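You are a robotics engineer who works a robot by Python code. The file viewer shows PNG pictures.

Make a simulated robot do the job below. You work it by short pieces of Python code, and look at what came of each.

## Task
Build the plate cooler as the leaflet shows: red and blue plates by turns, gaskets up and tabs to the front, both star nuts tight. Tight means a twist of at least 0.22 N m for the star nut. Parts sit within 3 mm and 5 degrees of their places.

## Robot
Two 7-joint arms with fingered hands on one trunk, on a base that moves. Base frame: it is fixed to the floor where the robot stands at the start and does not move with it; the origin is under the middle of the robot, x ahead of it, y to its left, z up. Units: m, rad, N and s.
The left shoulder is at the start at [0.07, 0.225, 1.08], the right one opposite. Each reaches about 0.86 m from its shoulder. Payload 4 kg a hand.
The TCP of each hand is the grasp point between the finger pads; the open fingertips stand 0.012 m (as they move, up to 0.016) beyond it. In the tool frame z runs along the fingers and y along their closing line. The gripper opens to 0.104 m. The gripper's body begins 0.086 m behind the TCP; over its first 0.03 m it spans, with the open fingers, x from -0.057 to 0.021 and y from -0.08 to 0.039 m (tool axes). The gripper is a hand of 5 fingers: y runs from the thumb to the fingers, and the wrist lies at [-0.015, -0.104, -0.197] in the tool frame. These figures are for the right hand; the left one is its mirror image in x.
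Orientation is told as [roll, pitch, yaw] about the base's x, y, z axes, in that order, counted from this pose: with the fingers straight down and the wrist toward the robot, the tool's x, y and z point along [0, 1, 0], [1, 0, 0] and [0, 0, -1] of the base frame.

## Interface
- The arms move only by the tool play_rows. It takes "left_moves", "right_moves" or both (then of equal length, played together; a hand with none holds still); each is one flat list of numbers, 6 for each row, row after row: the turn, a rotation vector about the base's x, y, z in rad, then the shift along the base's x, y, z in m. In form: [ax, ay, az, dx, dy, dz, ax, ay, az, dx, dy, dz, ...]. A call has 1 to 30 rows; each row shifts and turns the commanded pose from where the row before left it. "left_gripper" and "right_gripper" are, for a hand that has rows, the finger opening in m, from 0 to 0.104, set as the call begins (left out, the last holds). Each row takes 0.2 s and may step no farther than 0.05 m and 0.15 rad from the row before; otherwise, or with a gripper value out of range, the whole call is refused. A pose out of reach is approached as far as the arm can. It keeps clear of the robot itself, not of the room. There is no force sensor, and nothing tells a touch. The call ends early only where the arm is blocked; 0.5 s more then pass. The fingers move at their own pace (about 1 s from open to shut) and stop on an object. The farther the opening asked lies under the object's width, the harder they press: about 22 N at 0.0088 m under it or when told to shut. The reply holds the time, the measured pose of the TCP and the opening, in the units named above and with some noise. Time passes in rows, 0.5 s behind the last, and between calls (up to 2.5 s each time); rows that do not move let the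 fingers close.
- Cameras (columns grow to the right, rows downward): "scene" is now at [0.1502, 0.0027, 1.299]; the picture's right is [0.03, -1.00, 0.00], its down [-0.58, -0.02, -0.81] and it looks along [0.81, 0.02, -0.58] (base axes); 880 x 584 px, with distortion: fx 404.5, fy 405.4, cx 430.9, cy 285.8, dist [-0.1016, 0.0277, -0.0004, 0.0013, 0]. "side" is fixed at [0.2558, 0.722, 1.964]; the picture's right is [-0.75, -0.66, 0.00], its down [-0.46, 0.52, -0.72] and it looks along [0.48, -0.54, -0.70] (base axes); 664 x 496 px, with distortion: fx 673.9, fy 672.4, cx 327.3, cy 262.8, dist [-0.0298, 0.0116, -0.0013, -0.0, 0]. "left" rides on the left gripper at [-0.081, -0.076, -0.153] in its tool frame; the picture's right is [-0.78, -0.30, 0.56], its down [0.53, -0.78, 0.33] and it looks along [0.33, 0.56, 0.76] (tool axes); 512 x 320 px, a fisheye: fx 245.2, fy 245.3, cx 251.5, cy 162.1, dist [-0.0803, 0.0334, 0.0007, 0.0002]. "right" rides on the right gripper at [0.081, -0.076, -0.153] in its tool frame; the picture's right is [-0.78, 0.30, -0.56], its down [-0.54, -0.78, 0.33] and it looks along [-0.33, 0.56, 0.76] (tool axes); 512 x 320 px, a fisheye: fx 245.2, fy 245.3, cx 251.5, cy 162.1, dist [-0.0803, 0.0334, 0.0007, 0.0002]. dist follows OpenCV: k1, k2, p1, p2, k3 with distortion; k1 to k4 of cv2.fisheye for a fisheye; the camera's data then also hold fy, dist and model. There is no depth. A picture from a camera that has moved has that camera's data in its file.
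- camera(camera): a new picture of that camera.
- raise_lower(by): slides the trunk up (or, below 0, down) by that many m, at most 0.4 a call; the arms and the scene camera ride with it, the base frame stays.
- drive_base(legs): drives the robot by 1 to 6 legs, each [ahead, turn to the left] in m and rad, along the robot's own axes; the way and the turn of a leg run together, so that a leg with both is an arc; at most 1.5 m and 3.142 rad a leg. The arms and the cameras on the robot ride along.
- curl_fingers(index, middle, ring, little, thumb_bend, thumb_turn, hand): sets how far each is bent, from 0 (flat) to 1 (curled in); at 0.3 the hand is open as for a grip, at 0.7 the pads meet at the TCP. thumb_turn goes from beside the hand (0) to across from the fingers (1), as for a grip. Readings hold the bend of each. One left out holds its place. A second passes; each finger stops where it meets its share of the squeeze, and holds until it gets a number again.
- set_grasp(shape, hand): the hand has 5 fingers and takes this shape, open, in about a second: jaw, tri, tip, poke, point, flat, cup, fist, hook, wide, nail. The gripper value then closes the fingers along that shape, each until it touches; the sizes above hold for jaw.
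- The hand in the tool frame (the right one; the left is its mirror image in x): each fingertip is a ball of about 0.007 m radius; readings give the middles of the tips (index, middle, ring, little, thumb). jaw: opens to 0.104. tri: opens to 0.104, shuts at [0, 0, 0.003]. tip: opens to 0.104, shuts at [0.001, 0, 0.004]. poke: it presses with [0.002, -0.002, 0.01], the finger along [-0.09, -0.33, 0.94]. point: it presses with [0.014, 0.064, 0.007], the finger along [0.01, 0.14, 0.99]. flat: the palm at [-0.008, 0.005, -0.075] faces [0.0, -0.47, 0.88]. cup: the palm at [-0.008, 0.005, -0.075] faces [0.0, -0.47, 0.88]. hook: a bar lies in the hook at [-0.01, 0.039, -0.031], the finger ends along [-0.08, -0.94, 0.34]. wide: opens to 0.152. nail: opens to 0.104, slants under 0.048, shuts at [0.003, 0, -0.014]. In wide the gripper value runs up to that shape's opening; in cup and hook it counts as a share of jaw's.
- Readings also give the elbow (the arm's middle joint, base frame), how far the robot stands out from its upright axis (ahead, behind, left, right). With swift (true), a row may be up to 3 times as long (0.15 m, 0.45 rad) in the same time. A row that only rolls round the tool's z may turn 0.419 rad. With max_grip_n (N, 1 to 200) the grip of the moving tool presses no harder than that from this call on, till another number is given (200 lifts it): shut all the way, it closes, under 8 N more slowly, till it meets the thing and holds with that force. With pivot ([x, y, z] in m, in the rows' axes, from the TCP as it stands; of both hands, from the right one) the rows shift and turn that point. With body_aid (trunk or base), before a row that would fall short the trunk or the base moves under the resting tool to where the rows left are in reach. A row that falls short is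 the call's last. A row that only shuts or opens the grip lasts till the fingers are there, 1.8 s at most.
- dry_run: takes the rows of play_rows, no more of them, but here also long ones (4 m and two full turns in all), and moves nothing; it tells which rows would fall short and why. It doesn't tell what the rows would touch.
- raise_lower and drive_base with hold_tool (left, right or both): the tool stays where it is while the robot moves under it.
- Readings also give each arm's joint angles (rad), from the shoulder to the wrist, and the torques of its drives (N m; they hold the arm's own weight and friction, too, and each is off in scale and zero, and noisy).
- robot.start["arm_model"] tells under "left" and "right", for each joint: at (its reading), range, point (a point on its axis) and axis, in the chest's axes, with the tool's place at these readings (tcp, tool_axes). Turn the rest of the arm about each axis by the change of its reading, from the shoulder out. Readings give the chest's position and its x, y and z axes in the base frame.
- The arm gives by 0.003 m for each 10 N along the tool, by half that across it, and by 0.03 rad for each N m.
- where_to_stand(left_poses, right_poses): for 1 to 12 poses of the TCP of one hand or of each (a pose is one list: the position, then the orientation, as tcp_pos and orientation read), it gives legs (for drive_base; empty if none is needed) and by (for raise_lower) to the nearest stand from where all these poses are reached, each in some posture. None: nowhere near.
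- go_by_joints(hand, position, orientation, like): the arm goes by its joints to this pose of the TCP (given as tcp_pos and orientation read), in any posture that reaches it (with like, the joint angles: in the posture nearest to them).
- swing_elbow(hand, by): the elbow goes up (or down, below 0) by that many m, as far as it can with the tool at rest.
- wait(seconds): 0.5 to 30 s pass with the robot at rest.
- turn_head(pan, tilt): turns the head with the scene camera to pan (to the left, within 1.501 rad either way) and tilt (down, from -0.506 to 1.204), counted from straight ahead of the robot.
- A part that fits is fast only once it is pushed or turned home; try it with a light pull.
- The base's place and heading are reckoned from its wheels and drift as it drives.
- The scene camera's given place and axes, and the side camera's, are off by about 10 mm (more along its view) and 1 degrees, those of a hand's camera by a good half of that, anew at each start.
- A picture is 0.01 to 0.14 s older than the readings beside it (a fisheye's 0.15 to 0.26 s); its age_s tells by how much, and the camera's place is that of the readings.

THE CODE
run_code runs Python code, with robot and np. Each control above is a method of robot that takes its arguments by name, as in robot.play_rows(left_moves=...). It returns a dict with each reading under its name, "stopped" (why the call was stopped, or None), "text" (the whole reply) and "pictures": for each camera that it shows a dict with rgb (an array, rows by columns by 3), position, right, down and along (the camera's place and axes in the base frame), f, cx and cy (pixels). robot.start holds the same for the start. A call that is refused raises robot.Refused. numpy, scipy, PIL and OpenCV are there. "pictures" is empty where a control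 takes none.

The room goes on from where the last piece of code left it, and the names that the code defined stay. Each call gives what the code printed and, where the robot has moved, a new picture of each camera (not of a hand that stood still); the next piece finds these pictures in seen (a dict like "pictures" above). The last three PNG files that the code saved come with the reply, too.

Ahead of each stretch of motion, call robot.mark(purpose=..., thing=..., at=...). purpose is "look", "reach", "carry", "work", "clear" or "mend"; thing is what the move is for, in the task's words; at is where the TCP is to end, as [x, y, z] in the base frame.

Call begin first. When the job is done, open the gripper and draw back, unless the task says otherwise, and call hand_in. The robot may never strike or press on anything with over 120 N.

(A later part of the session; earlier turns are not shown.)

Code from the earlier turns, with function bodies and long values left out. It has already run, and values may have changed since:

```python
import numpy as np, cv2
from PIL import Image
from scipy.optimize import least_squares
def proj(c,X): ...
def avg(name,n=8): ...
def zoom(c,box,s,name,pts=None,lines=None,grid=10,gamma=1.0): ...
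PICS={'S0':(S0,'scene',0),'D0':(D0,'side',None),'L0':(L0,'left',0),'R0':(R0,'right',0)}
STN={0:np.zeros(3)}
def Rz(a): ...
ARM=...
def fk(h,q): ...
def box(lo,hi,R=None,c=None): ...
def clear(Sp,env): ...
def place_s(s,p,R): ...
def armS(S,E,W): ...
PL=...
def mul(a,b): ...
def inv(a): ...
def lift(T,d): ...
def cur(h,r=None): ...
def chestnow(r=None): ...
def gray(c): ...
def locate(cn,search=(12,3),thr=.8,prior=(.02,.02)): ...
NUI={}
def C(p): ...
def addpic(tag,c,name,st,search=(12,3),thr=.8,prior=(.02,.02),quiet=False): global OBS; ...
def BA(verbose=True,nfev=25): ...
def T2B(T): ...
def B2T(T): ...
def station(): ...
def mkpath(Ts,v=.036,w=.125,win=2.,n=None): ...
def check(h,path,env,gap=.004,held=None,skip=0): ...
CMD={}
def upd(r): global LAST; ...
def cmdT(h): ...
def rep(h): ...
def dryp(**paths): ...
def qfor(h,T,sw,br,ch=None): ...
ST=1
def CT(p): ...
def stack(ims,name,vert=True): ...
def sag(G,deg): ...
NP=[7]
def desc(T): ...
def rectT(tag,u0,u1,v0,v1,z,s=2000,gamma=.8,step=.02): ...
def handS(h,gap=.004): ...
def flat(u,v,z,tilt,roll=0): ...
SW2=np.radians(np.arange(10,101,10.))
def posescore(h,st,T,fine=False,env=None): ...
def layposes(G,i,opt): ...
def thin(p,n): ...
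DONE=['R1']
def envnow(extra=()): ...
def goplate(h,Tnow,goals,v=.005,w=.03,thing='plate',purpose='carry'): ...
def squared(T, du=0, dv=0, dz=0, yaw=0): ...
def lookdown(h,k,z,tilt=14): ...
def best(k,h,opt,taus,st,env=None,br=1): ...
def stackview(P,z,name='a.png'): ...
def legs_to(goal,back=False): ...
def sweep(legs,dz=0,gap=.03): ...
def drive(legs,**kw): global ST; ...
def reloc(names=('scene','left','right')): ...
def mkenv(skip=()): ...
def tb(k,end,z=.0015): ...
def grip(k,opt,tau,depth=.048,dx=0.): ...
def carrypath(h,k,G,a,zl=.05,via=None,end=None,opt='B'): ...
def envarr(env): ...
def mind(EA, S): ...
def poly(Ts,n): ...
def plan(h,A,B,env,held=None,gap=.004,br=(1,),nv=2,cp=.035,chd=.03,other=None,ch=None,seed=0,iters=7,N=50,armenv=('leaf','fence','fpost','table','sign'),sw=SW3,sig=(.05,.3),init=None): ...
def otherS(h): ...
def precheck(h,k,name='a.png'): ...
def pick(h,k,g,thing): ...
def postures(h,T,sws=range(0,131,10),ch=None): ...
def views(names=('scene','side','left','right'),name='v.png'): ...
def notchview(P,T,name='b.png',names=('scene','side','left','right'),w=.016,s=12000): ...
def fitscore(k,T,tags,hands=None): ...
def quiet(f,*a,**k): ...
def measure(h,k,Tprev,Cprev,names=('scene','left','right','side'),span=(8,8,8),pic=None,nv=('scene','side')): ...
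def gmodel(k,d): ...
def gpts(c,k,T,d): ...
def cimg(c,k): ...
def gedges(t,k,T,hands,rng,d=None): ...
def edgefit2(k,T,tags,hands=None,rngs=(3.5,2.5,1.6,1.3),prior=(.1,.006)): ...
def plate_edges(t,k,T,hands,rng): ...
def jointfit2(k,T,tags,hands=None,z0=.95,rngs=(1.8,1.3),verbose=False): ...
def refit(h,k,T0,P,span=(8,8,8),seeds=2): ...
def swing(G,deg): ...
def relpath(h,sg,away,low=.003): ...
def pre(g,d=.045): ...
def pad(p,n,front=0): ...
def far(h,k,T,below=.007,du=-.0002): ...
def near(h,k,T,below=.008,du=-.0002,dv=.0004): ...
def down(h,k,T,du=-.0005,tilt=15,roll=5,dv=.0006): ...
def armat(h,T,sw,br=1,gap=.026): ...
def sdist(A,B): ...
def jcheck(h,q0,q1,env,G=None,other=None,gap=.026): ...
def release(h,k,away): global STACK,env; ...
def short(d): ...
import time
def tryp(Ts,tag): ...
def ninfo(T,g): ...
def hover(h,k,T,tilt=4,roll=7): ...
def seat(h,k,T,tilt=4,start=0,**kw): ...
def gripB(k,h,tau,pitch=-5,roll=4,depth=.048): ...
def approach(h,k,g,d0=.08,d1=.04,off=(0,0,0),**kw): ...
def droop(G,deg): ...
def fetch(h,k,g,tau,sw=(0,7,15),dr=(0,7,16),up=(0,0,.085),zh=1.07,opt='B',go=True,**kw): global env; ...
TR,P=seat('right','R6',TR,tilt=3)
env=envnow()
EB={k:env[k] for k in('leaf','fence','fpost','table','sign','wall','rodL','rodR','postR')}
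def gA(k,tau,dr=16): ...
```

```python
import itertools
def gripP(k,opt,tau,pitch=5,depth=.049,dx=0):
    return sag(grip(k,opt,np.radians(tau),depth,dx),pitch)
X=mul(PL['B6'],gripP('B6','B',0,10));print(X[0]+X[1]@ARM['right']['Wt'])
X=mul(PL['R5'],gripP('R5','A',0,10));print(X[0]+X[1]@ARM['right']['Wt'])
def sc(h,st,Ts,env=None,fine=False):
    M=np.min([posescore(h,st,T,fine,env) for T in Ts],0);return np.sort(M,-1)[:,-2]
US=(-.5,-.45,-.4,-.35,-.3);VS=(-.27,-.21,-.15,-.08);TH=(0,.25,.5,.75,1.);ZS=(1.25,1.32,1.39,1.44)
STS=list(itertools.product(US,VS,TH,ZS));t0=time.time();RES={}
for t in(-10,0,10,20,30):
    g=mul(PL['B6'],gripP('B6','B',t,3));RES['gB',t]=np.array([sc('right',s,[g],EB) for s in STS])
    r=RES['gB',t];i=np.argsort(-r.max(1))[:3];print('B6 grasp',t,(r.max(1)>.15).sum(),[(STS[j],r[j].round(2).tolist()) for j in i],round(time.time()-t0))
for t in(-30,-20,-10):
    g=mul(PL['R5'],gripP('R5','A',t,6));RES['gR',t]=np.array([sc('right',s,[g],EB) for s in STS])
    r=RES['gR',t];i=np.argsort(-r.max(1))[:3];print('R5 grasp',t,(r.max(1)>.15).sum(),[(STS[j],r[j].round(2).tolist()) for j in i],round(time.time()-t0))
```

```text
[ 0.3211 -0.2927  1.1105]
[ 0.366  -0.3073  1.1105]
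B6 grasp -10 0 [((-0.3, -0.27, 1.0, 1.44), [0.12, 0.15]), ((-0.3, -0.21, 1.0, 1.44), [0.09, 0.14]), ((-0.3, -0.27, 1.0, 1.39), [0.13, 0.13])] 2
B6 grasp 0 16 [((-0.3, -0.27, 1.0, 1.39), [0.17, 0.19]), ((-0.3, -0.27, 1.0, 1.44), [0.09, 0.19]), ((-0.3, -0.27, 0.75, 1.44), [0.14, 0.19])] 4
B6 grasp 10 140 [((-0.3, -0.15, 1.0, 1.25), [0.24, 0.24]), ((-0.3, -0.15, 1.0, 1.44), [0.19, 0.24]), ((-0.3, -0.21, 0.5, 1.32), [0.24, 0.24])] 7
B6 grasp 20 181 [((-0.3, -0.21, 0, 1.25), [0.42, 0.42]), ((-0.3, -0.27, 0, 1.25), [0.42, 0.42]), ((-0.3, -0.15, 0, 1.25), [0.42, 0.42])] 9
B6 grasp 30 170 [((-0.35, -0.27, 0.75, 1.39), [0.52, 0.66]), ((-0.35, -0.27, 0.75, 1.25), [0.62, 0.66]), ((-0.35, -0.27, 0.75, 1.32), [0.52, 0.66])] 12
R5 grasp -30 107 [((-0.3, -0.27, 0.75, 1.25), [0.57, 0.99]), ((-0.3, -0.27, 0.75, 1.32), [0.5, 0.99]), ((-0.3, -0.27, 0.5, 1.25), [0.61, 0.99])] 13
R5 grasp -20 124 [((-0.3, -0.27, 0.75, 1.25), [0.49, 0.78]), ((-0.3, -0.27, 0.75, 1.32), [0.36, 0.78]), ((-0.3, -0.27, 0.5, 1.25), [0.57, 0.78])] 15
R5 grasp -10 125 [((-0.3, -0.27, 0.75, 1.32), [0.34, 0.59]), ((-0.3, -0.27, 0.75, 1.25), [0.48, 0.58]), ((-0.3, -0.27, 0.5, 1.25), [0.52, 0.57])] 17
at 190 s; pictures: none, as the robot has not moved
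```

```python
t0=time.time();EL={k:env[k] for k in('leaf','fence','fpost','table','rodR','rodL')}
US2=(-.7,-.65,-.6,-.55)+US;STS2=list(itertools.product(US2,VS,(-.25,)+TH,ZS));ix=[STS2.index(s) for s in STS]
for t in(-10,0,10,20):
    Ge=gripB('B6','right',t);Ts=[mul(flat(0,0,1.04,4,-7),Ge),mul(flat(0,0,.958,15,-5),Ge)]
    r=RES['lB',t]=np.array([sc('right',s,Ts,EL,True) for s in STS2]);i=np.argsort(-r[:,1])[:3];print('B6 lay',t,(r[:,1]>.15).sum(),[(STS2[j],r[j].round(2).tolist()) for j in i],'br0',STS2[r[:,0].argmax()],r[:,0].max().round(2),round(time.time()-t0))
for t in(-30,-20,-5):
    Ge=sag(grip('R5','A',np.radians(t),.049),16);Ts=[mul(flat(0,0,1.04,6,7),Ge),mul(flat(0,0,.958,15,3),Ge)]
    print([clear(place_s(handS('right',.004),*x),env) for x in Ts],[(x[0]+x[1]@ARM['right']['Wt']).round(2) for x in Ts])
    r=RES['lR',t]=np.array([sc('right',s,Ts,EL,True) for s in STS2]);i=np.argsort(-r[:,1])[:3];print('R5 lay',t,(r[:,1]>.15).sum(),[(STS2[j],r[j].round(2).tolist()) for j in i],'br0',STS2[r[:,0].argmax()],r[:,0].max().round(2),round(time.time()-t0))
for a,b in((('gB',10),('lB',0)),(('gB',10),('lB',10)),(('gB',20),('lB',10)),(('gB',20),('lB',20)),(('gR',-20),('lR',-20)),(('gR',-30),('lR',-20)),(('gR',-30),('lR',-30))):
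    for br in(0,1):
        m=np.minimum(RES[a][:,br],RES[b][ix,br]);i=np.argsort(-m)[:3];print(a,b,br,[(STS[j],m[j].round(2)) for j in i])
```

```text
B6 lay -10 386 [((-0.7, -0.08, 0.25, 1.44), [-0.05, 0.8]), ((-0.7, -0.08, 0.5, 1.44), [-0.07, 0.77]), ((-0.7, -0.08, 0.25, 1.39), [-0.09, 0.77])] br0 (-0.5, -0.27, 1.0, 1.44) 0.27 17
B6 lay 0 307 [((-0.7, -0.08, 0.25, 1.44), [0.13, 0.69]), ((-0.7, -0.08, 0.5, 1.44), [0.1, 0.68]), ((-0.7, -0.08, 0.75, 1.44), [0.07, 0.67])] br0 (-0.55, -0.08, 1.0, 1.44) 0.29 33
B6 lay 10 236 [((-0.7, -0.08, 1.0, 1.44), [0.13, 0.59]), ((-0.7, -0.08, 0.75, 1.44), [0.18, 0.58]), ((-0.7, -0.08, 0.25, 1.44), [0.25, 0.57])] br0 (-0.55, -0.08, 1.0, 1.44) 0.32 48
B6 lay 20 141 [((-0.7, -0.08, 0.75, 1.44), [0.25, 0.51]), ((-0.7, -0.08, 1.0, 1.44), [0.2, 0.5]), ((-0.7, -0.08, 0.5, 1.44), [0.3, 0.47])] br0 (-0.6, -0.08, 0.5, 1.44) 0.34 63
[(np.float64(0.020315001328904125), 'table'), (np.float64(0.0025397766354659304), 'table')] [array([-0.2 , -0.03,  0.9 ]), array([-0.22, -0.04,  0.86])]
R5 lay -30 0 [((-0.7, -0.21, 0.5, 1.25), [0.01, 0.01]), ((-0.7, -0.08, 0.5, 1.25), [0.01, 0.01]), ((-0.7, -0.08, 0.5, 1.32), [0.01, 0.01])] br0 (-0.7, -0.21, 0.5, 1.25) 0.01 73
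[(np.float64(0.031470901245682824), 'table'), (np.float64(0.008825367854319767), 'tabR')] [array([-0.21, -0.01,  0.91]), array([-0.23, -0.02,  0.86])]
R5 lay -20 277 [((-0.7, -0.08, 0.5, 1.25), [0.16, 0.16]), ((-0.7, -0.08, 0.5, 1.32), [0.16, 0.16]), ((-0.5, -0.21, 0.5, 1.25), [0.16, 0.16])] br0 (-0.7, -0.15, 0.5, 1.25) 0.16 83
[(np.float64(0.04437675166206221), 'table'), (np.float64(0.008824459387846534), 'tabR')] [array([-0.23,  0.03,  0.91]), array([-0.24,  0.02,  0.87])]
R5 lay -5 203 [((-0.7, -0.08, 0.5, 1.25), [0.29, 0.29]), ((-0.7, -0.08, 0.5, 1.32), [0.29, 0.29]), ((-0.5, -0.08, 0.25, 1.25), [0.29, 0.29])] br0 (-0.7, -0.15, 0.5, 1.25) 0.29 92
('gB', 10) ('lB', 0) 0 [((-0.4, -0.27, 0.75, 1.44), np.float64(0.14)), ((-0.4, -0.21, 0.75, 1.44), np.float64(0.11)), ((-0.35, -0.27, 0.5, 1.44), np.float64(0.08))]
('gB', 10) ('lB', 0) 1 [((-0.4, -0.27, 0.75, 1.44), np.float64(0.14)), ((-0.4, -0.21, 0.75, 1.44), np.float64(0.11)), ((-0.35, -0.27, 0.5, 1.44), np.float64(0.08))]
('gB', 10) ('lB', 10) 0 [((-0.4, -0.27, 0.75, 1.44), np.float64(0.03)), ((-0.35, -0.21, 0.5, 1.44), np.float64(0.02)), ((-0.4, -0.21, 0.5, 1.39), np.float64(0.02))]
('gB', 10) ('lB', 10) 1 [((-0.4, -0.27, 0.75, 1.44), np.float64(0.03)), ((-0.35, -0.21, 0.5, 1.44), np.float64(0.02)), ((-0.4, -0.21, 0.5, 1.39), np.float64(0.02))]
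('gB', 20) ('lB', 10) 0 [((-0.4, -0.27, 0.75, 1.44), np.float64(0.03)), ((-0.35, -0.21, 0.5, 1.44), np.float64(0.02)), ((-0.4, -0.21, 0.5, 1.39), np.float64(0.02))]
('gB', 20) ('lB', 10) 1 [((-0.4, -0.27, 0.75, 1.44), np.float64(0.03)), ((-0.35, -0.21, 0.5, 1.44), np.float64(0.02)), ((-0.4, -0.21, 0.5, 1.39), np.float64(0.02))]
('gB', 20) ('lB', 20) 0 [((-0.3, -0.21, 0.25, 1.44), np.float64(-0.06)), ((-0.4, -0.27, 0.75, 1.44), np.float64(-0.06)), ((-0.4, -0.27, 0.5, 1.39), np.float64(-0.07))]
('gB', 20) ('lB', 20) 1 [((-0.3, -0.21, 0.25, 1.44), np.float64(-0.06)), ((-0.4, -0.27, 0.75, 1.44), np.float64(-0.06)), ((-0.4, -0.27, 0.5, 1.39), np.float64(-0.07))]
('gR', -20) ('lR', -20) 0 [((-0.4, -0.21, 0.5, 1.25), np.float64(0.16)), ((-0.35, -0.15, 0.25, 1.25), np.float64(0.16)), ((-0.3, -0.15, 0.25, 1.32), np.float64(0.16))]
('gR', -20) ('lR', -20) 1 [((-0.35, -0.08, 0.5, 1.32), np.float64(0.16)), ((-0.4, -0.15, 0.5, 1.25), np.float64(0.16)), ((-0.4, -0.21, 0.5, 1.25), np.float64(0.16))]
('gR', -30) ('lR', -20) 0 [((-0.35, -0.08, 0.5, 1.32), np.float64(0.16)), ((-0.3, -0.15, 0.25, 1.32), np.float64(0.16)), ((-0.4, -0.27, 0.75, 1.32), np.float64(0.15))]
('gR', -30) ('lR', -20) 1 [((-0.35, -0.08, 0.5, 1.32), np.float64(0.16)), ((-0.35, -0.15, 0.5, 1.32), np.float64(0.16)), ((-0.35, -0.15, 0.25, 1.25), np.float64(0.16))]
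('gR', -30) ('lR', -30) 0 [((-0.3, -0.27, 0.5, 1.32), np.float64(0.01)), ((-0.3, -0.21, 0.25, 1.32), np.float64(0.01)), ((-0.35, -0.08, 0.25, 1.25), np.float64(0.01))]
('gR', -30) ('lR', -30) 1 [((-0.3, -0.27, 0.5, 1.32), np.float64(0.01)), ((-0.3, -0.21, 0.25, 1.32), np.float64(0.01)), ((-0.35, -0.08, 0.25, 1.25), np.float64(0.01))]
at 190 s; pictures: none, as the robot has not moved
```

```python
s0=station();gB6=mul(PL['B6'],gripP('B6','B',14,3));gR5=mul(PL['R5'],gripP('R5','A',-20,6))
Ge=gripB('B6','right',8);lB=[mul(flat(0,0,1.04,4,-7),Ge),mul(flat(0,0,.958,15,-5),Ge)]
Ge=sag(grip('R5','A',np.radians(-12),.049),16);lR=[mul(flat(0,0,1.04,6,7),Ge),mul(flat(0,0,.96,15,3),Ge)]
for th in(.3,.45,.6,.75):
    print('theta',th)
    for z in(1.27,1.33,1.39,1.44):
        f=lambda d:(s0[0]+d*np.cos(th),s0[1]+d*np.sin(th),th,z);ds=(0,.04,.08,.12);db=(0,-.08,-.14,-.2)
        print('  z',z,'gB',[sc('right',f(d),[gB6],EB)[1].round(2).item() for d in ds],'lB',[sc('right',f(d),lB,EL,True)[1].round(2).item() for d in db],'gR',[sc('right',f(d),[gR5],EB)[1].round(2).item() for d in ds],'lR',[sc('right',f(d),lR,EL,True).max().round(2).item() for d in ds])
```

```text
theta 0.3
  z 1.27 gB [-1.0, 0.21, 0.29, 0.3] lB [-0.12, 0.03, 0.08, 0.2] gR [-1.0, -1.0, 0.23, 0.64] lR [0.2, 0.18, 0.16, 0.16]
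  z 1.33 gB [-1.0, 0.03, 0.27, 0.3] lB [-0.02, 0.08, 0.16, 0.2] gR [-1.0, -1.0, -1.0, 0.43] lR [0.08, 0.1, 0.09, 0.11]
  z 1.39 gB [-1.0, -1.0, 0.18, 0.3] lB [0.1, 0.17, 0.22, 0.13] gR [-1.0, -1.0, -1.0, 0.14] lR [-1.0, -1.0, -1.0, -1.0]
  z 1.44 gB [-1.0, -1.0, -1.0, 0.27] lB [0.13, 0.2, 0.16, 0.01] gR [-1.0, -1.0, -1.0, -1.0] lR [-1.0, -1.0, -1.0, -1.0]
theta 0.45
  z 1.27 gB [0.12, 0.26, 0.3, 0.3] lB [-0.08, 0.02, 0.07, 0.15] gR [-1.0, 0.08, 0.49, 0.64] lR [0.2, 0.19, 0.2, 0.15]
  z 1.33 gB [-1.0, 0.23, 0.3, 0.3] lB [-0.05, 0.08, 0.12, 0.21] gR [-1.0, -1.0, 0.26, 0.62] lR [0.16, 0.14, 0.16, 0.14]
  z 1.39 gB [-1.0, 0.05, 0.27, 0.3] lB [0.04, 0.17, 0.2, 0.25] gR [-1.0, -1.0, -1.0, 0.34] lR [-1.0, -0.01, 0.02, -0.02]
  z 1.44 gB [-1.0, -1.0, 0.15, 0.29] lB [0.14, 0.21, 0.26, 0.15] gR [-1.0, -1.0, -1.0, 0.04] lR [-1.0, -1.0, -1.0, -1.0]
theta 0.6
  z 1.27 gB [0.23, 0.28, 0.3, 0.3] lB [-0.15, -0.02, 0.06, 0.12] gR [-1.0, 0.31, 0.59, 0.62] lR [0.23, 0.23, 0.17, 0.1]
  z 1.33 gB [0.19, 0.26, 0.3, 0.3] lB [-0.06, 0.08, 0.11, 0.18] gR [-1.0, 0.08, 0.43, 0.6] lR [0.17, 0.2, 0.17, 0.1]
  z 1.39 gB [-1.0, 0.22, 0.28, 0.3] lB [0.05, 0.14, 0.21, 0.27] gR [-1.0, -1.0, 0.13, 0.44] lR [0.07, 0.07, 0.02, -0.03]
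  z 1.44 gB [-1.0, -1.0, 0.24, 0.29] lB [0.15, 0.2, 0.25, 0.29] gR [-1.0, -1.0, -1.0, 0.14] lR [-1.0, -1.0, -1.0, -1.0]
theta 0.75
  z 1.27 gB [0.25, 0.27, 0.29, 0.3] lB [-0.22, -0.1, -0.0, 0.1] gR [0.15, 0.46, 0.57, 0.58] lR [0.23, 0.18, 0.12, 0.06]
  z 1.33 gB [0.23, 0.26, 0.28, 0.29] lB [-0.13, -0.0, 0.1, 0.14] gR [-1.0, 0.23, 0.5, 0.57] lR [0.23, 0.18, 0.12, 0.05]
  z 1.39 gB [0.14, 0.23, 0.26, 0.28] lB [-0.02, 0.11, 0.2, 0.24] gR [-1.0, -1.0, 0.2, 0.44] lR [0.08, 0.05, -0.0, -0.07]
  z 1.44 gB [-1.0, 0.15, 0.24, 0.26] lB [0.08, 0.19, 0.23, 0.3] gR [-1.0, -1.0, -1.0, 0.14] lR [-1.0, -1.0, -0.16, -0.2]
at 190 s; pictures: none, as the robot has not moved
```

```python
legs=[[.075,.68]];w,s1=sweep(legs);print(w,s1)
print(sc('right',s1,[gB6],EB),sc('right',(s1[0],s1[1],s1[2],1.29),[gR5],EB))
assert w[0]>.03
robot.mark(purpose='reach',thing='blue plate',at=[round(float(x),4) for x in T2B(gB6)[0]])
r=drive(legs);r=upd(robot.turn_head(pan=-.32,tilt=.95))
for h in ARM: CMD[h]=cur(h)
P=reloc();rep('left');rep('right')
```

```text
(np.float64(0.06002607181256391), 'tabR') [-0.361 -0.189  0.601  1.394]
[0.302 0.302] [0.6199 0.6199]
base shift 49 [-0.0006  0.0005 -0.0018  0.0002 -0.0005  0.0001]
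S61 49 marks; shift [-0.0006  0.0005 -0.     -0.     -0.      0.0001]
L61 20 marks; shift [ 0.0026  0.0046  0.0015 -0.0022  0.0012  0.0041]
R61 0 marks; shift [0. 0. 0. 0. 0. 0.]
Traceback (most recent call last):
  File "code127", line 7, in <module>
    P=reloc();rep('left');rep('right')
  File "code51", line 30, in reloc
    BA(False);print('station',np.round(station(),4),STN[ST],[NUI[t] for t in P.values()]);return P
                                                             ~~~^^^
KeyError: 'R61'
at 194 s; pictures: scene, right, left, side
```

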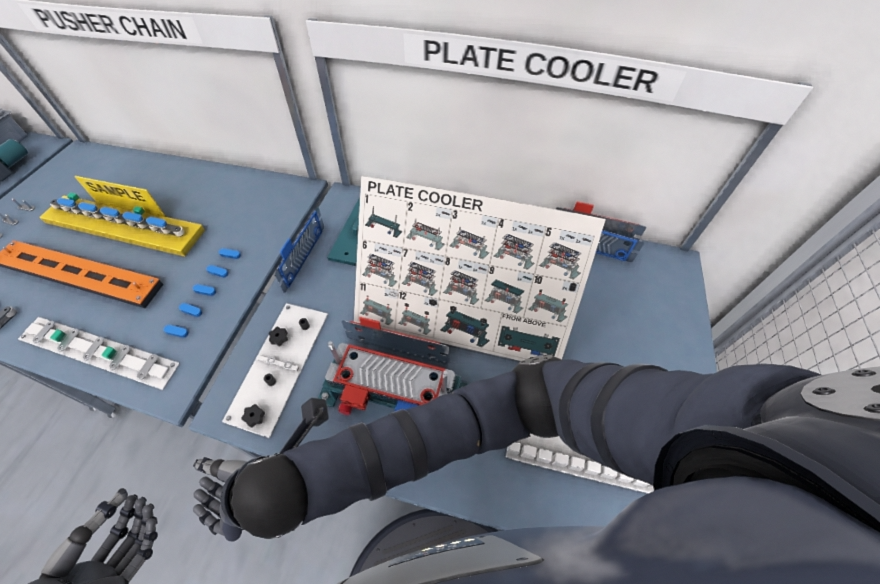

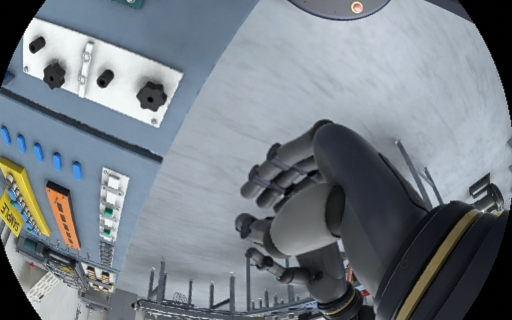

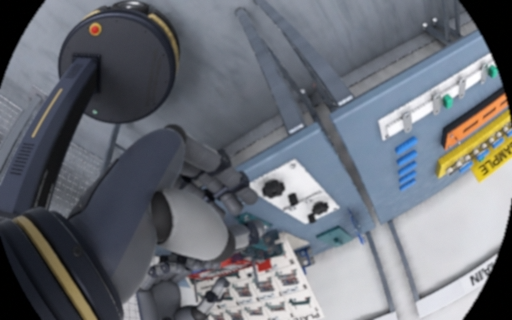

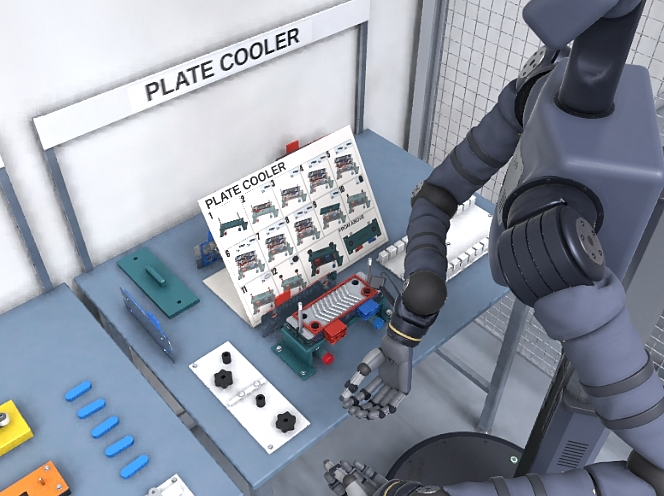

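```python
def reloc(names=('scene','left','right')):
    n=NP[0];NP[0]+=1;P={}
    c=avg('scene',6);tag='S%d'%n;PICS[tag]=(c,'scene',ST);c0=C(tag);cc,M,x=locate(c0,(20,4,3),prior=(.03,.03));print('base shift',len(M),x)
    R=Rz(x[2]);t=cc['position']-R@c0['position'];s=STN[ST];p=R@[s[0],s[1],0]+t;STN[ST]=np.array([p[0],p[1],s[2]+x[2]])
    addpic(tag,c,'scene',ST,search=(5,3));P['scene']=tag
    for nm in names[1:]: tag=nm[0].upper()+str(n);addpic(tag,avg(nm,6),nm,ST,search=(8,3));P[nm]=tag
    BA(False);print('station',np.round(station(),4),STN[ST],[NUI.get(t) for t in P.values()]);return P
print(station());rep('right');rep('left')
ims=[]
for t in('S54','R47'):
    ims.append(rectT(t,.2,.9,-1.2,-.5,0.,900,step=.05))
stack(ims,'a.png',False)
c=CT('S54');zoom(c,(590,100,880,400),4,'b.png',lines=[proj(c,np.array([[u,v,0] for v in np.linspace(-1.5,-.6,10)])) for u in(.555,)],grid=20)
```

```text
(np.float64(-0.35749487379425776), np.float64(-0.19032143924297207), np.float64(0.5933986195402998), np.float64(1.3936483485651303))
right at [-0.2276  0.1791  1.0092] err mm [0. 0. 0.] rot [0. 0. 0.] gap 0.0136 q [0.548, -0.007, -1.539, 1.808, 0.208, -1.229, -2.257] elb [-0.04 -0.22  1.11] t 193.9
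left at [-0.2992  0.2791  0.9894] err mm [0. 0. 0.] rot [0. 0. 0.] gap 0.0101 q [-0.773, 0.33, 0.586, 2.044, -1.768, 1.075, -1.075] elb [-0.66  0.02  1.16] t 193.9
at 194 s; pictures: a.png, b.png
```

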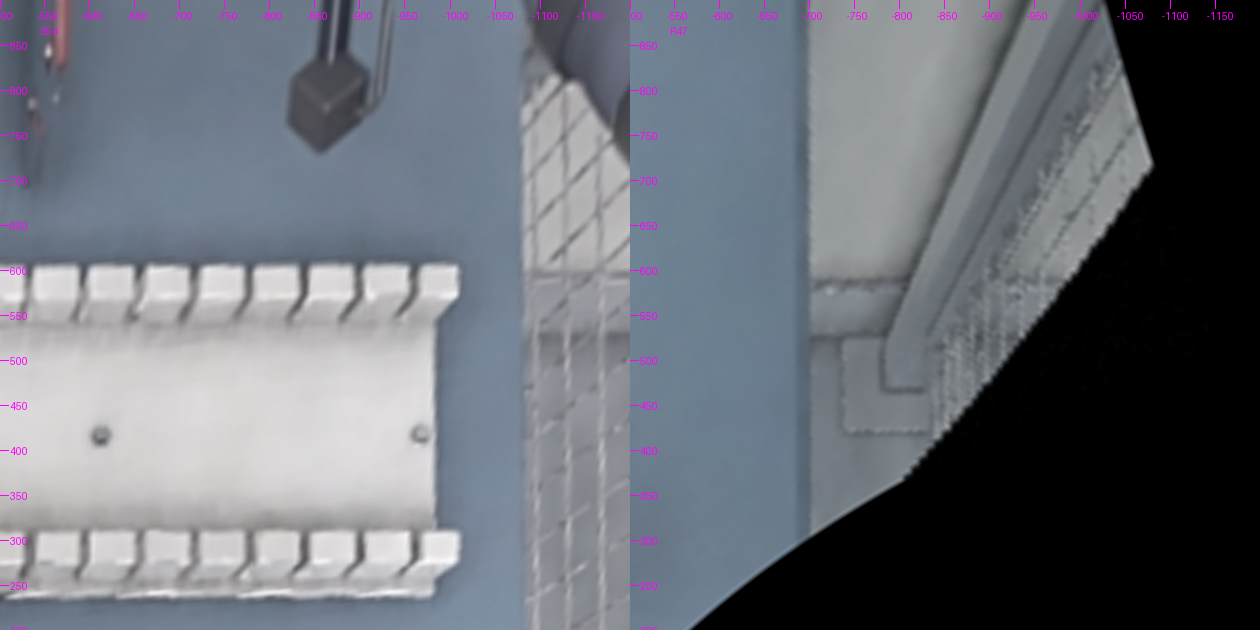

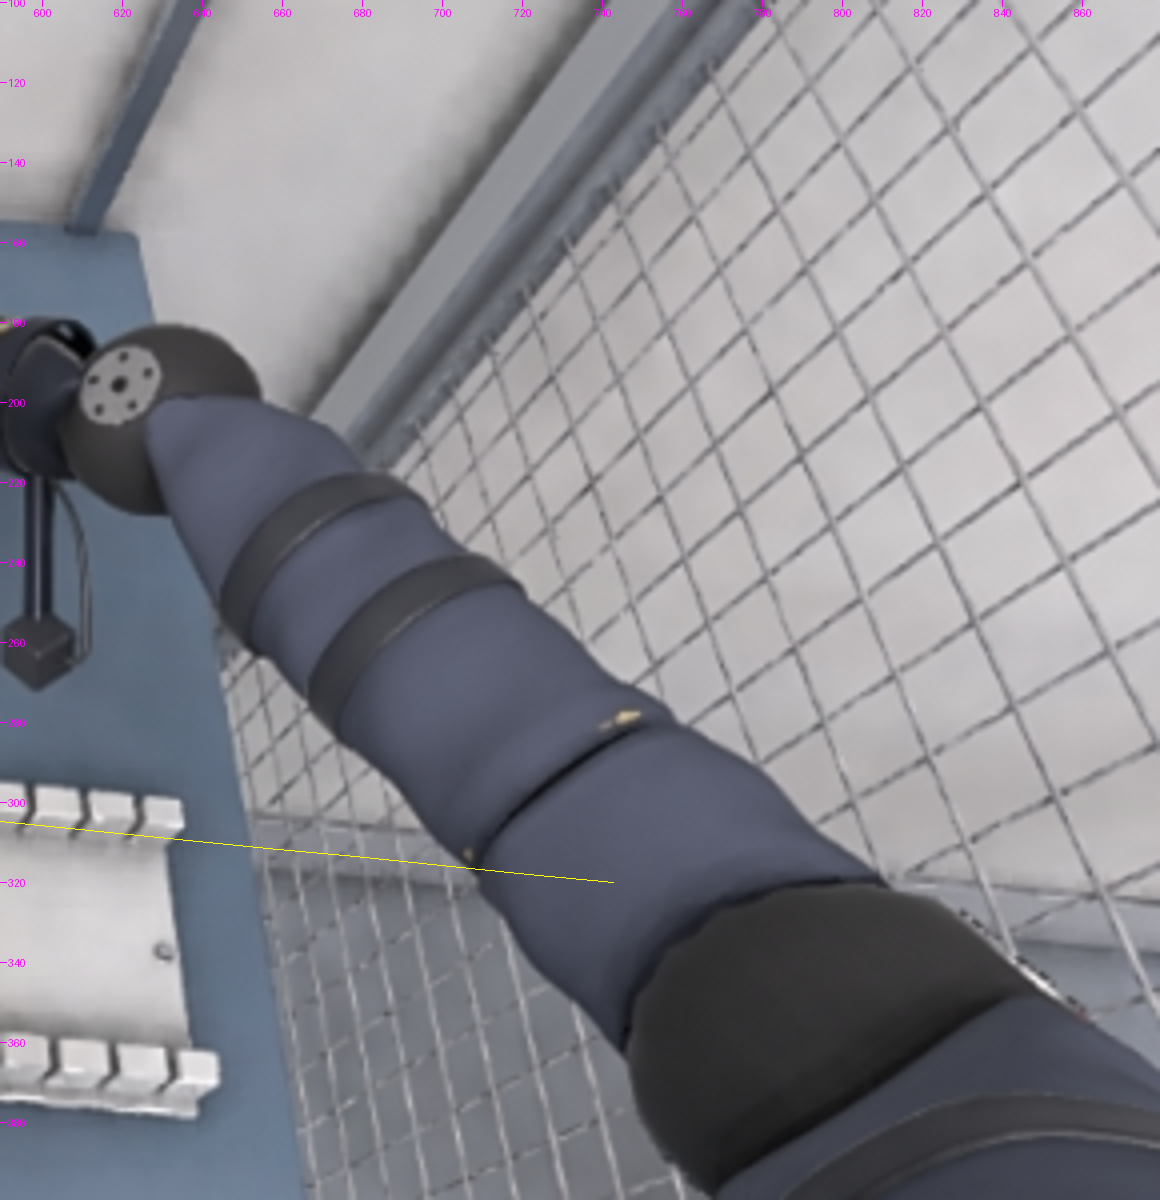

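```python
def wallrect(t,u,v0,v1,z0,z1,s=600):
    c=CT(t);vs=np.arange(v1,v0,-1/s);zs=np.arange(z1,z0,-1/s);Vv,Zz=np.meshgrid(vs,zs);q=proj(c,np.c_[np.full(Vv.size,u),Vv.ravel(),Zz.ravel()]).astype(np.float32)
    return cv2.remap(gray(PICS[t][0]),q[:,0].reshape(Vv.shape),q[:,1].reshape(Vv.shape),cv2.INTER_LINEAR)
print([ (t,CT(t)['position'].round(2).tolist()) for t in PICS if t[0]=='S'][::4])
PICS['D61']=(avg('side',12),'side',None)
ims=[]
for t in('S54','S61','D61'):
    a=wallrect(t,.545,-.78,.4,.85,1.45,900);b=a-cv2.GaussianBlur(a,(0,0),40);ims.append(Image.fromarray(np.clip(128+cv2.GaussianBlur(b,(0,0),2)*14,0,255).astype(np.uint8)).convert('RGB'))
stack(ims,'a.png')
```

```text
[('S0', [-0.69, -0.08, 1.28]), ('S4', [-0.45, -0.08, 1.5]), ('S9', [-0.45, -0.08, 1.5]), ('S13', [-0.45, -0.08, 1.5]), ('S17', [-0.45, -0.08, 1.5]), ('S21', [-0.33, -0.27, 1.57]), ('S25', [-0.31, -0.2, 1.57]), ('S29', [-0.31, -0.2, 1.57]), ('S33', [-0.31, -0.2, 1.57]), ('S37', [-0.31, -0.2, 1.57]), ('S41', [-0.31, -0.2, 1.57]), ('S45', [-0.31, -0.2, 1.57]), ('S49', [-0.31, -0.2, 1.57]), ('S53', [-0.31, -0.2, 1.57]), ('S57', [-0.31, -0.2, 1.57]), ('S61', [-0.24, -0.14, 1.57])]
at 194 s; pictures: a.png
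```

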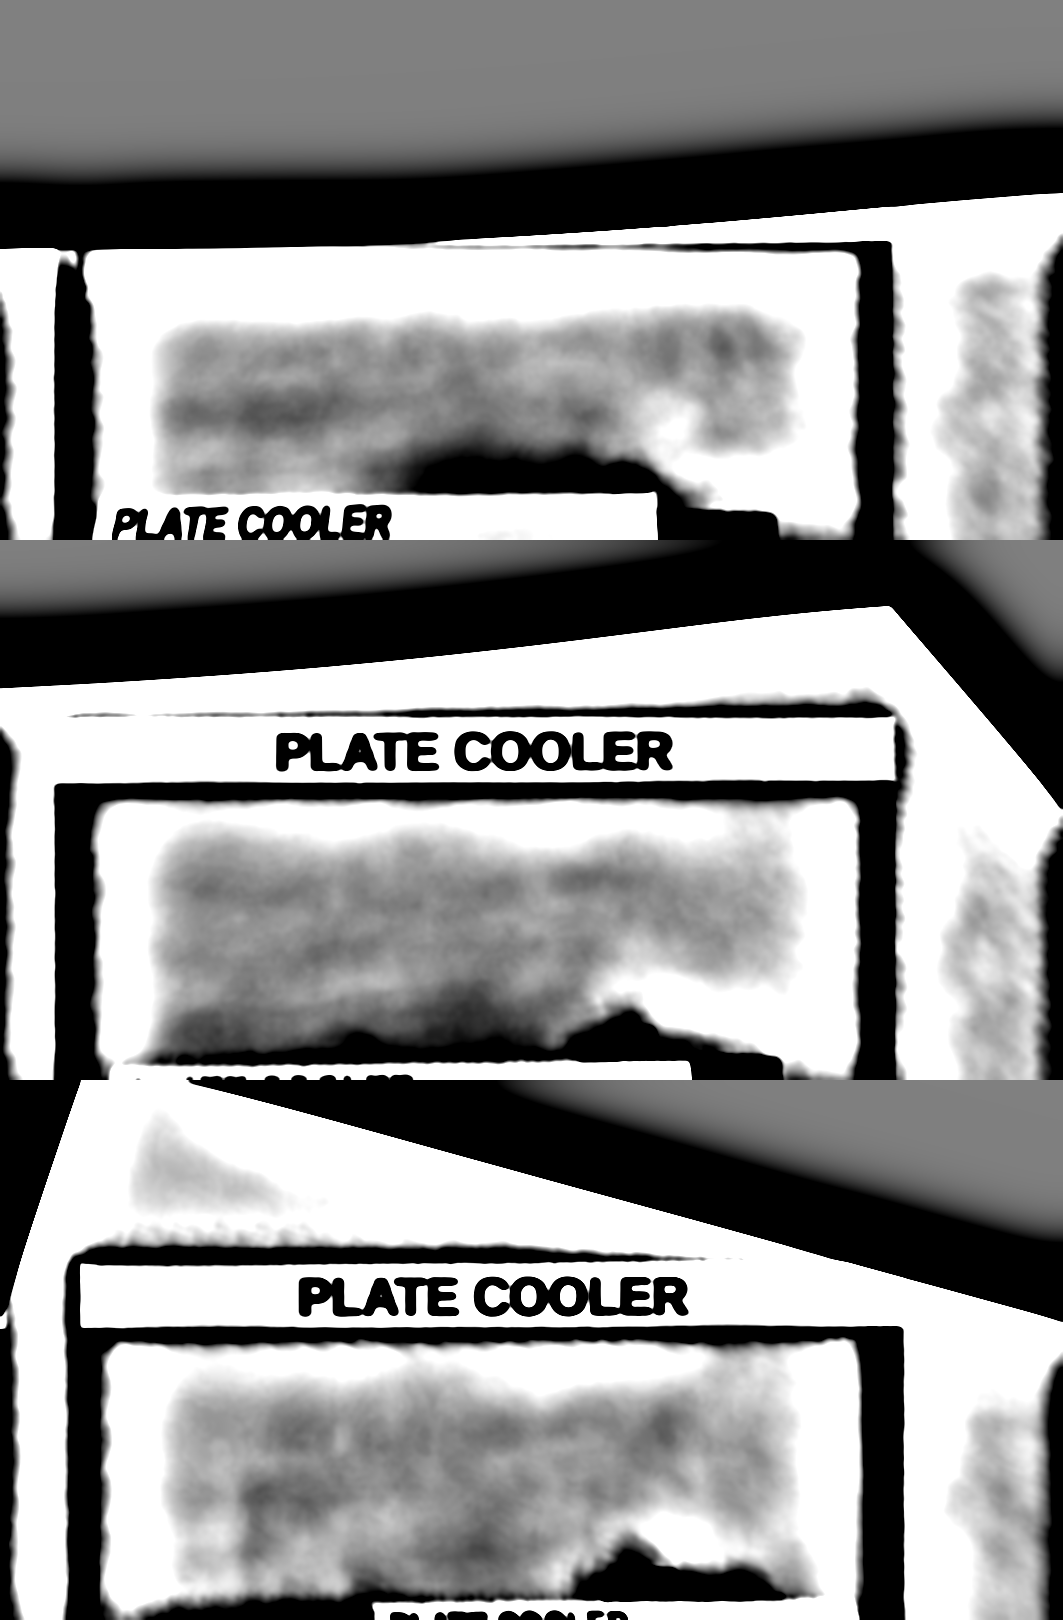

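```python
def bp(a,s1,s2): return cv2.GaussianBlur(a,(0,0),s1)-cv2.GaussianBlur(a,(0,0),s2)
Ds=[t for t in PICS if t[0]=='D' and t[1:].isdigit() and int(t[1:]) in(27,28,29,30,33,34,35,36,37,38,48,49,50,51,52,53,55,56,57,58,59,60,61)]
Ss=[t for t in PICS if t[0]=='S' and t[1:].isdigit() and int(t[1:]) in(33,34,35,36,37,38,48,49,50,51,52,53,55,56,57,58,59,60)]
S2=['S%d'%i for i in range(4,18) if 'S%d'%i in PICS]
def stackw(ts,u): return np.median([ (lambda a:a/np.median(a))(wallrect(t,u,-.5,.25,.99,1.17,500)) for t in ts],0).astype(np.float32)
for u in np.arange(.52,.581,.01):
    A,B,C2=[stackw(ts,u) for ts in(Ds,Ss,S2)];o=[]
    for s1,s2 in((1.2,4),(2,7)):
        a,b,c=[bp(x,s1,s2)[15:-15,15:-15] for x in(A,B,C2)];o+=[np.corrcoef(a.ravel(),b.ravel())[0,1],np.corrcoef(a.ravel(),c.ravel())[0,1]]
    print(round(u,3),np.round(o,3))
stack([Image.fromarray(np.clip(128+bp(stackw(ts,.545),1.2,6)*14000,0,255).astype(np.uint8)).convert('RGB').resize((1125,270),Image.BICUBIC) for ts in(Ds,Ss,S2)],'a.png')
```

```text
0.52 [0.304 0.229 0.538 0.393]
0.53 [0.485 0.432 0.731 0.633]
0.54 [0.612 0.565 0.86  0.824]
0.55 [0.682 0.623 0.932 0.908]
0.56 [0.845 0.744 0.937 0.923]
0.57 [0.892 0.826 0.752 0.728]
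0.58 [ 0.283  0.206 -0.209 -0.303]
at 194 s; pictures: a.png
```

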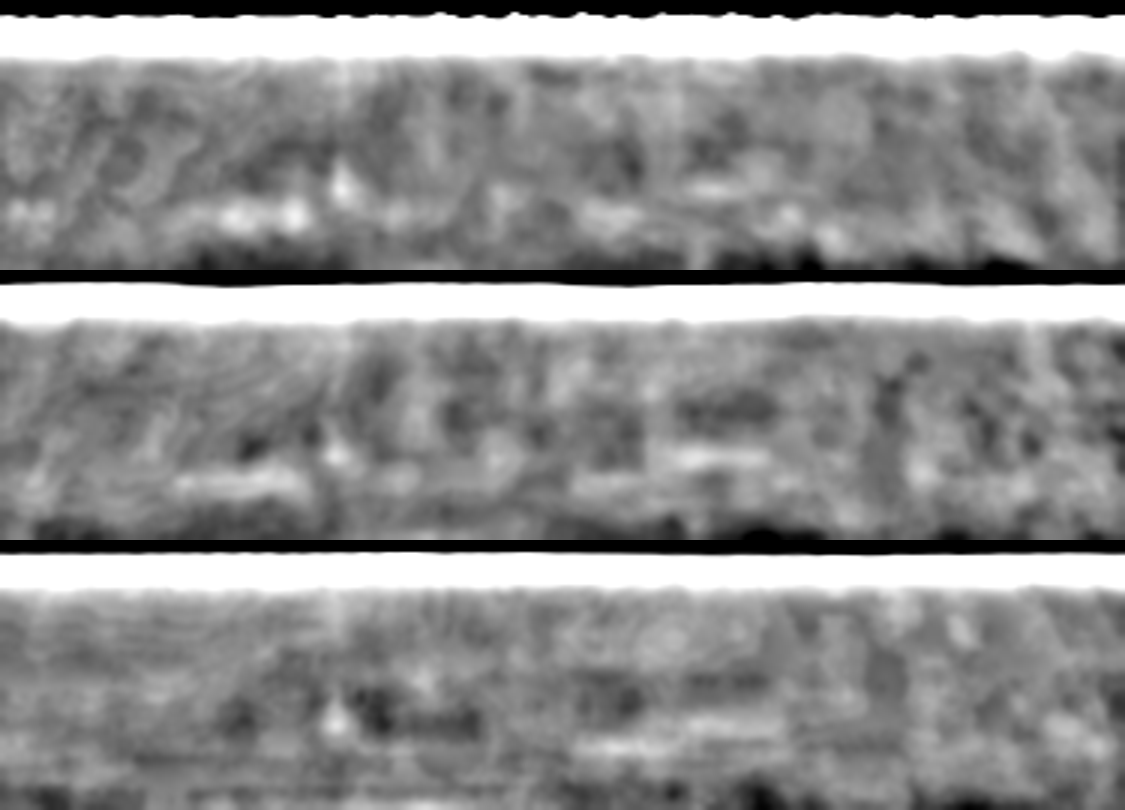

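```python
_envnow0=envnow
def envnow(extra=()):
    e=_envnow0(extra);e['wall']=box([.540,-2,0],[.7,2,2.5]);e['fpost2']=box([.46,-.85,0],[.54,-.775,2.5]);return e
env=envnow();EB={k:env[k] for k in('leaf','fence','fpost','table','sign','wall','rodL','rodR','postR')}
def standfit(k,tags,hands=(),verbose=True,rngs=(3.5,2.5,1.6,1.3)):
    T=PL[k];hands=list(hands)
    def Tof(x): return T[0]+[x[0],x[1],0],Rz(x[2])@T[1]
    for rng in rngs:
        D=[(CT(t),plate_edges(t,k,T,hands,rng),t) for t in tags];D=[d for d in D if d[1]]
        def rs(x): p,R=Tof(x);return [((proj(c,e[0]@R.T+p)-e[1])*e[2]).sum(1)*e[3] for c,e,t in D]
        s=least_squares(lambda x:np.r_[np.concatenate(rs(x))/.3,x/[.01,.01,.1]],np.zeros(3),loss='cauchy',f_scale=1.5 if rng<2 else 4,x_scale=.002);r=rs(s.x);T=Tof(s.x)
    if verbose: print(k,T[0],np.degrees(np.arctan2(T[1][1,2],T[1][0,2])).round(1),'tab',T[0]+T[1]@tb(k,0),[(d[2],len(x),np.median(abs(x[d[1][3]>.3])).round(2)) for d,x in zip(D,r)])
    return T
for tags in(['R54'],['R47'],['R31'],['R41'],['R54','R47','R31','R41']): standfit('B6',tags)
print(PL['B6'][0]+PL['B6'][1]@tb('B6',0))
s1=station()
for t,pi,gap in itertools.product((10,16,22),(3,8,12),(.018,)):
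    g=mul(PL['B6'],gripP('B6','B',t,pi,.050));e={a:b for a,b in env.items() if not a.startswith('B6')}
    print(t,pi,gap,[clear(place_s(handS('right',gap),*g),{a:env[a]})[0].round(4) for a in('R5t','leaf','B6')],sc('right',s1,[g],EB))
```

```text
B6 [ 0.4554 -0.3341  0.882 ] 173.6 tab [ 0.4589 -0.2892  0.9435] [('R54', 315, np.float64(0.12))]
B6 [ 0.4545 -0.3336  0.882 ] 176.0 tab [ 0.4561 -0.2886  0.9435] [('R47', 285, np.float64(0.17))]
B6 [ 0.4553 -0.3344  0.882 ] 173.8 tab [ 0.4587 -0.2895  0.9435] [('R31', 285, np.float64(0.16))]
B6 [ 0.4559 -0.3346  0.882 ] 173.8 tab [ 0.4593 -0.2897  0.9435] [('R41', 284, np.float64(0.21))]
B6 [ 0.4559 -0.3342  0.882 ] 173.9 tab [ 0.4592 -0.2893  0.9435] [('R54', 315, np.float64(0.13)), ('R47', 285, np.float64(0.21)), ('R31', 285, np.float64(0.18)), ('R41', 284, np.float64(0.21))]
[ 0.4586 -0.2894  0.9435]
10 3 0.018 [np.float64(0.0048), np.float64(0.0288), np.float64(0.011)] [0.2361 0.2361]
10 8 0.018 [np.float64(0.0064), np.float64(0.0123), np.float64(0.0119)] [0.0791 0.0791]
10 12 0.018 [np.float64(0.008), np.float64(0.0017), np.float64(0.0112)] [-0.0271 -0.0271]
16 3 0.018 [np.float64(0.005), np.float64(0.0381), np.float64(0.0097)] [0.3386 0.3386]
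16 8 0.018 [np.float64(0.0066), np.float64(0.0237), np.float64(0.0104)] [0.1944 0.1944]
16 12 0.018 [np.float64(0.0081), np.float64(0.015), np.float64(0.0109)] [0.0647 0.1068]
22 3 0.018 [np.float64(0.0051), np.float64(0.0506), np.float64(0.008)] [0.4642 0.4642]
22 8 0.018 [np.float64(0.0068), np.float64(0.038), np.float64(0.0085)] [0.3377 0.3377]
22 12 0.018 [np.float64(0.0081), np.float64(0.0303), np.float64(0.0088)] [0.1812 0.2612]
at 194 s; pictures: none, as the robot has not moved
```

```python
PL['B6']=standfit('B6',['R54','R47','R31','R41'],verbose=False);env=envnow()
gB6=lift(mul(PL['B6'],gripP('B6','B',16,4,.050)),[-.0005,0,0]);pB6=lift(gB6,[-.003,-.005,.05])
def armclear(h,T,sws=(0,15,30,45,60,75,90),br=1,e=None):
    ch=B2T(chestnow());w=lambda x:ch[0]+ch[1]@x;o=[]
    for sw in sws:
        q,m=qfor(h,T,sw,br);_,_,Pj,_=fk(h,q);c=clear(armS(w(Pj[1]),w(Pj[3]),w(Pj[5])),env if e is None else e);o.append((sw,round(float(c[0]),3),c[1],round(float(m),2)))
    return o
print(armclear('right',gB6));print(armclear('right',pB6));postures('right',gB6,(15,45,75))
Ts=plan('right',cmdT('right'),lift(pB6,[-.04,-.04,.04]),env,gap=.018,other=otherS('left'),chd=.045,nv=3,sw=np.radians([20.,35,50,65]))
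pr=mkpath(Ts+[pB6],v=[.042]*4+[.025]);print(len(pr),check('right',pr,env,.018),dryp(right=thin(pr,29)+[gB6]))
for T in thin(pr,9): print(T[0].round(2),armclear('right',T,(10,35,60,85)))
```

```text
[(0, 0.006, 'leaf', 0.79), (15, 0.012, 'leaf', 0.91), (30, 0.018, 'leaf', 1.03), (45, 0.023, 'leaf', 1.15), (60, 0.027, 'leaf', 1.26), (75, 0.028, 'leaf', 1.35), (90, 0.028, 'leaf', 1.24)]
[(0, 0.027, 'leaf', 0.8), (15, 0.033, 'leaf', 0.94), (30, 0.04, 'leaf', 1.08), (45, 0.047, 'leaf', 1.21), (60, 0.047, 'leaf', 1.29), (75, 0.047, 'leaf', 1.34), (90, 0.047, 'leaf', 1.22)]
15 [ 0.42  0.51  0.17  1.   -2.76  0.78 -2.74] | [ 0.38 -0.78  0.41] [0.1  0.91] [ 0.03 -0.4   1.14]
45 [ 0.44  0.75 -0.31  1.   -2.56  0.66 -2.39] | [ 0.58 -0.66  0.75] [0.3  1.15] [ 0.05 -0.45  1.18]
75 [ 0.66  0.94 -0.93  1.   -2.41  0.51 -2.02] | [ 0.73 -0.51  1.12] [0.45 1.35] [ 0.08 -0.48  1.24]
plan rows 36 hand 0.046 plate None other 0.074 joint 0.16
41 ((np.float64(0.0304), 'B6t', 40), (9, None, 0)) right hand would fall short: row 10, 11, 12, 13, 14, 15, 16, 17, 18, 19, 20, 21, 22, 23, 24, 25, 26, 27, 28, 29 (row 10: joint 7 at its end (1 is at the shoulder); short by 0.017 m and 0.07 rad; another posture of the arm reaches the last pose; with body_aid the robot looks for a place from which the rows are in reach)
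[-0.23  0.18  1.01] [(10, 0.165, 'table', 0.08), (35, 0.135, 'rodR', 0.36), (60, 0.102, 'rodR', 0.4), (85, 0.134, 'rodR', 0.34)]
[-0.14  0.09  1.05] [(10, 0.151, 'rodR', 0.09), (35, 0.123, 'rodR', 0.28), (60, 0.143, 'rodR', 0.46), (85, 0.153, 'leaf', 0.46)]
[-0.04 -0.03  1.08] [(10, 0.139, 'rodR', -0.33), (35, 0.175, 'rack', 0.01), (60, 0.161, 'leaf', 0.36), (85, 0.18, 'leaf', 0.36)]
[ 0.04 -0.16  1.09] [(10, 0.147, 'rack', -0.22), (35, 0.191, 'leaf', 0.16), (60, 0.191, 'fence', 0.17), (85, 0.177, 'fence', 0.15)]
[ 0.13 -0.3   1.09] [(10, 0.167, 'rack', -0.15), (35, 0.18, 'leaf', 0.2), (60, 0.146, 'fence', 0.55), (85, 0.126, 'fence', 0.14)]
[ 0.11 -0.35  1.06] [(10, 0.171, 'rack', -0.1), (35, 0.2, 'fence', 0.24), (60, 0.14, 'fence', 0.45), (85, 0.116, 'fence', 0.07)]
[ 0.16 -0.36  1.03] [(10, 0.169, 'rack', 0.14), (35, 0.201, 'fence', 0.47), (60, 0.14, 'fence', 0.46), (85, 0.117, 'fence', 0.09)]
[ 0.37 -0.34  1.03] [(10, 0.112, 'leaf', 0.71), (35, 0.112, 'leaf', 0.9), (60, 0.112, 'leaf', 0.95), (85, 0.111, 'leaf', 0.95)]
[ 0.46 -0.3   0.99] [(10, 0.031, 'leaf', 0.89), (35, 0.042, 'leaf', 1.12), (60, 0.047, 'leaf', 1.29), (85, 0.047, 'leaf', 1.34)]
at 194 s; pictures: scene, side
```

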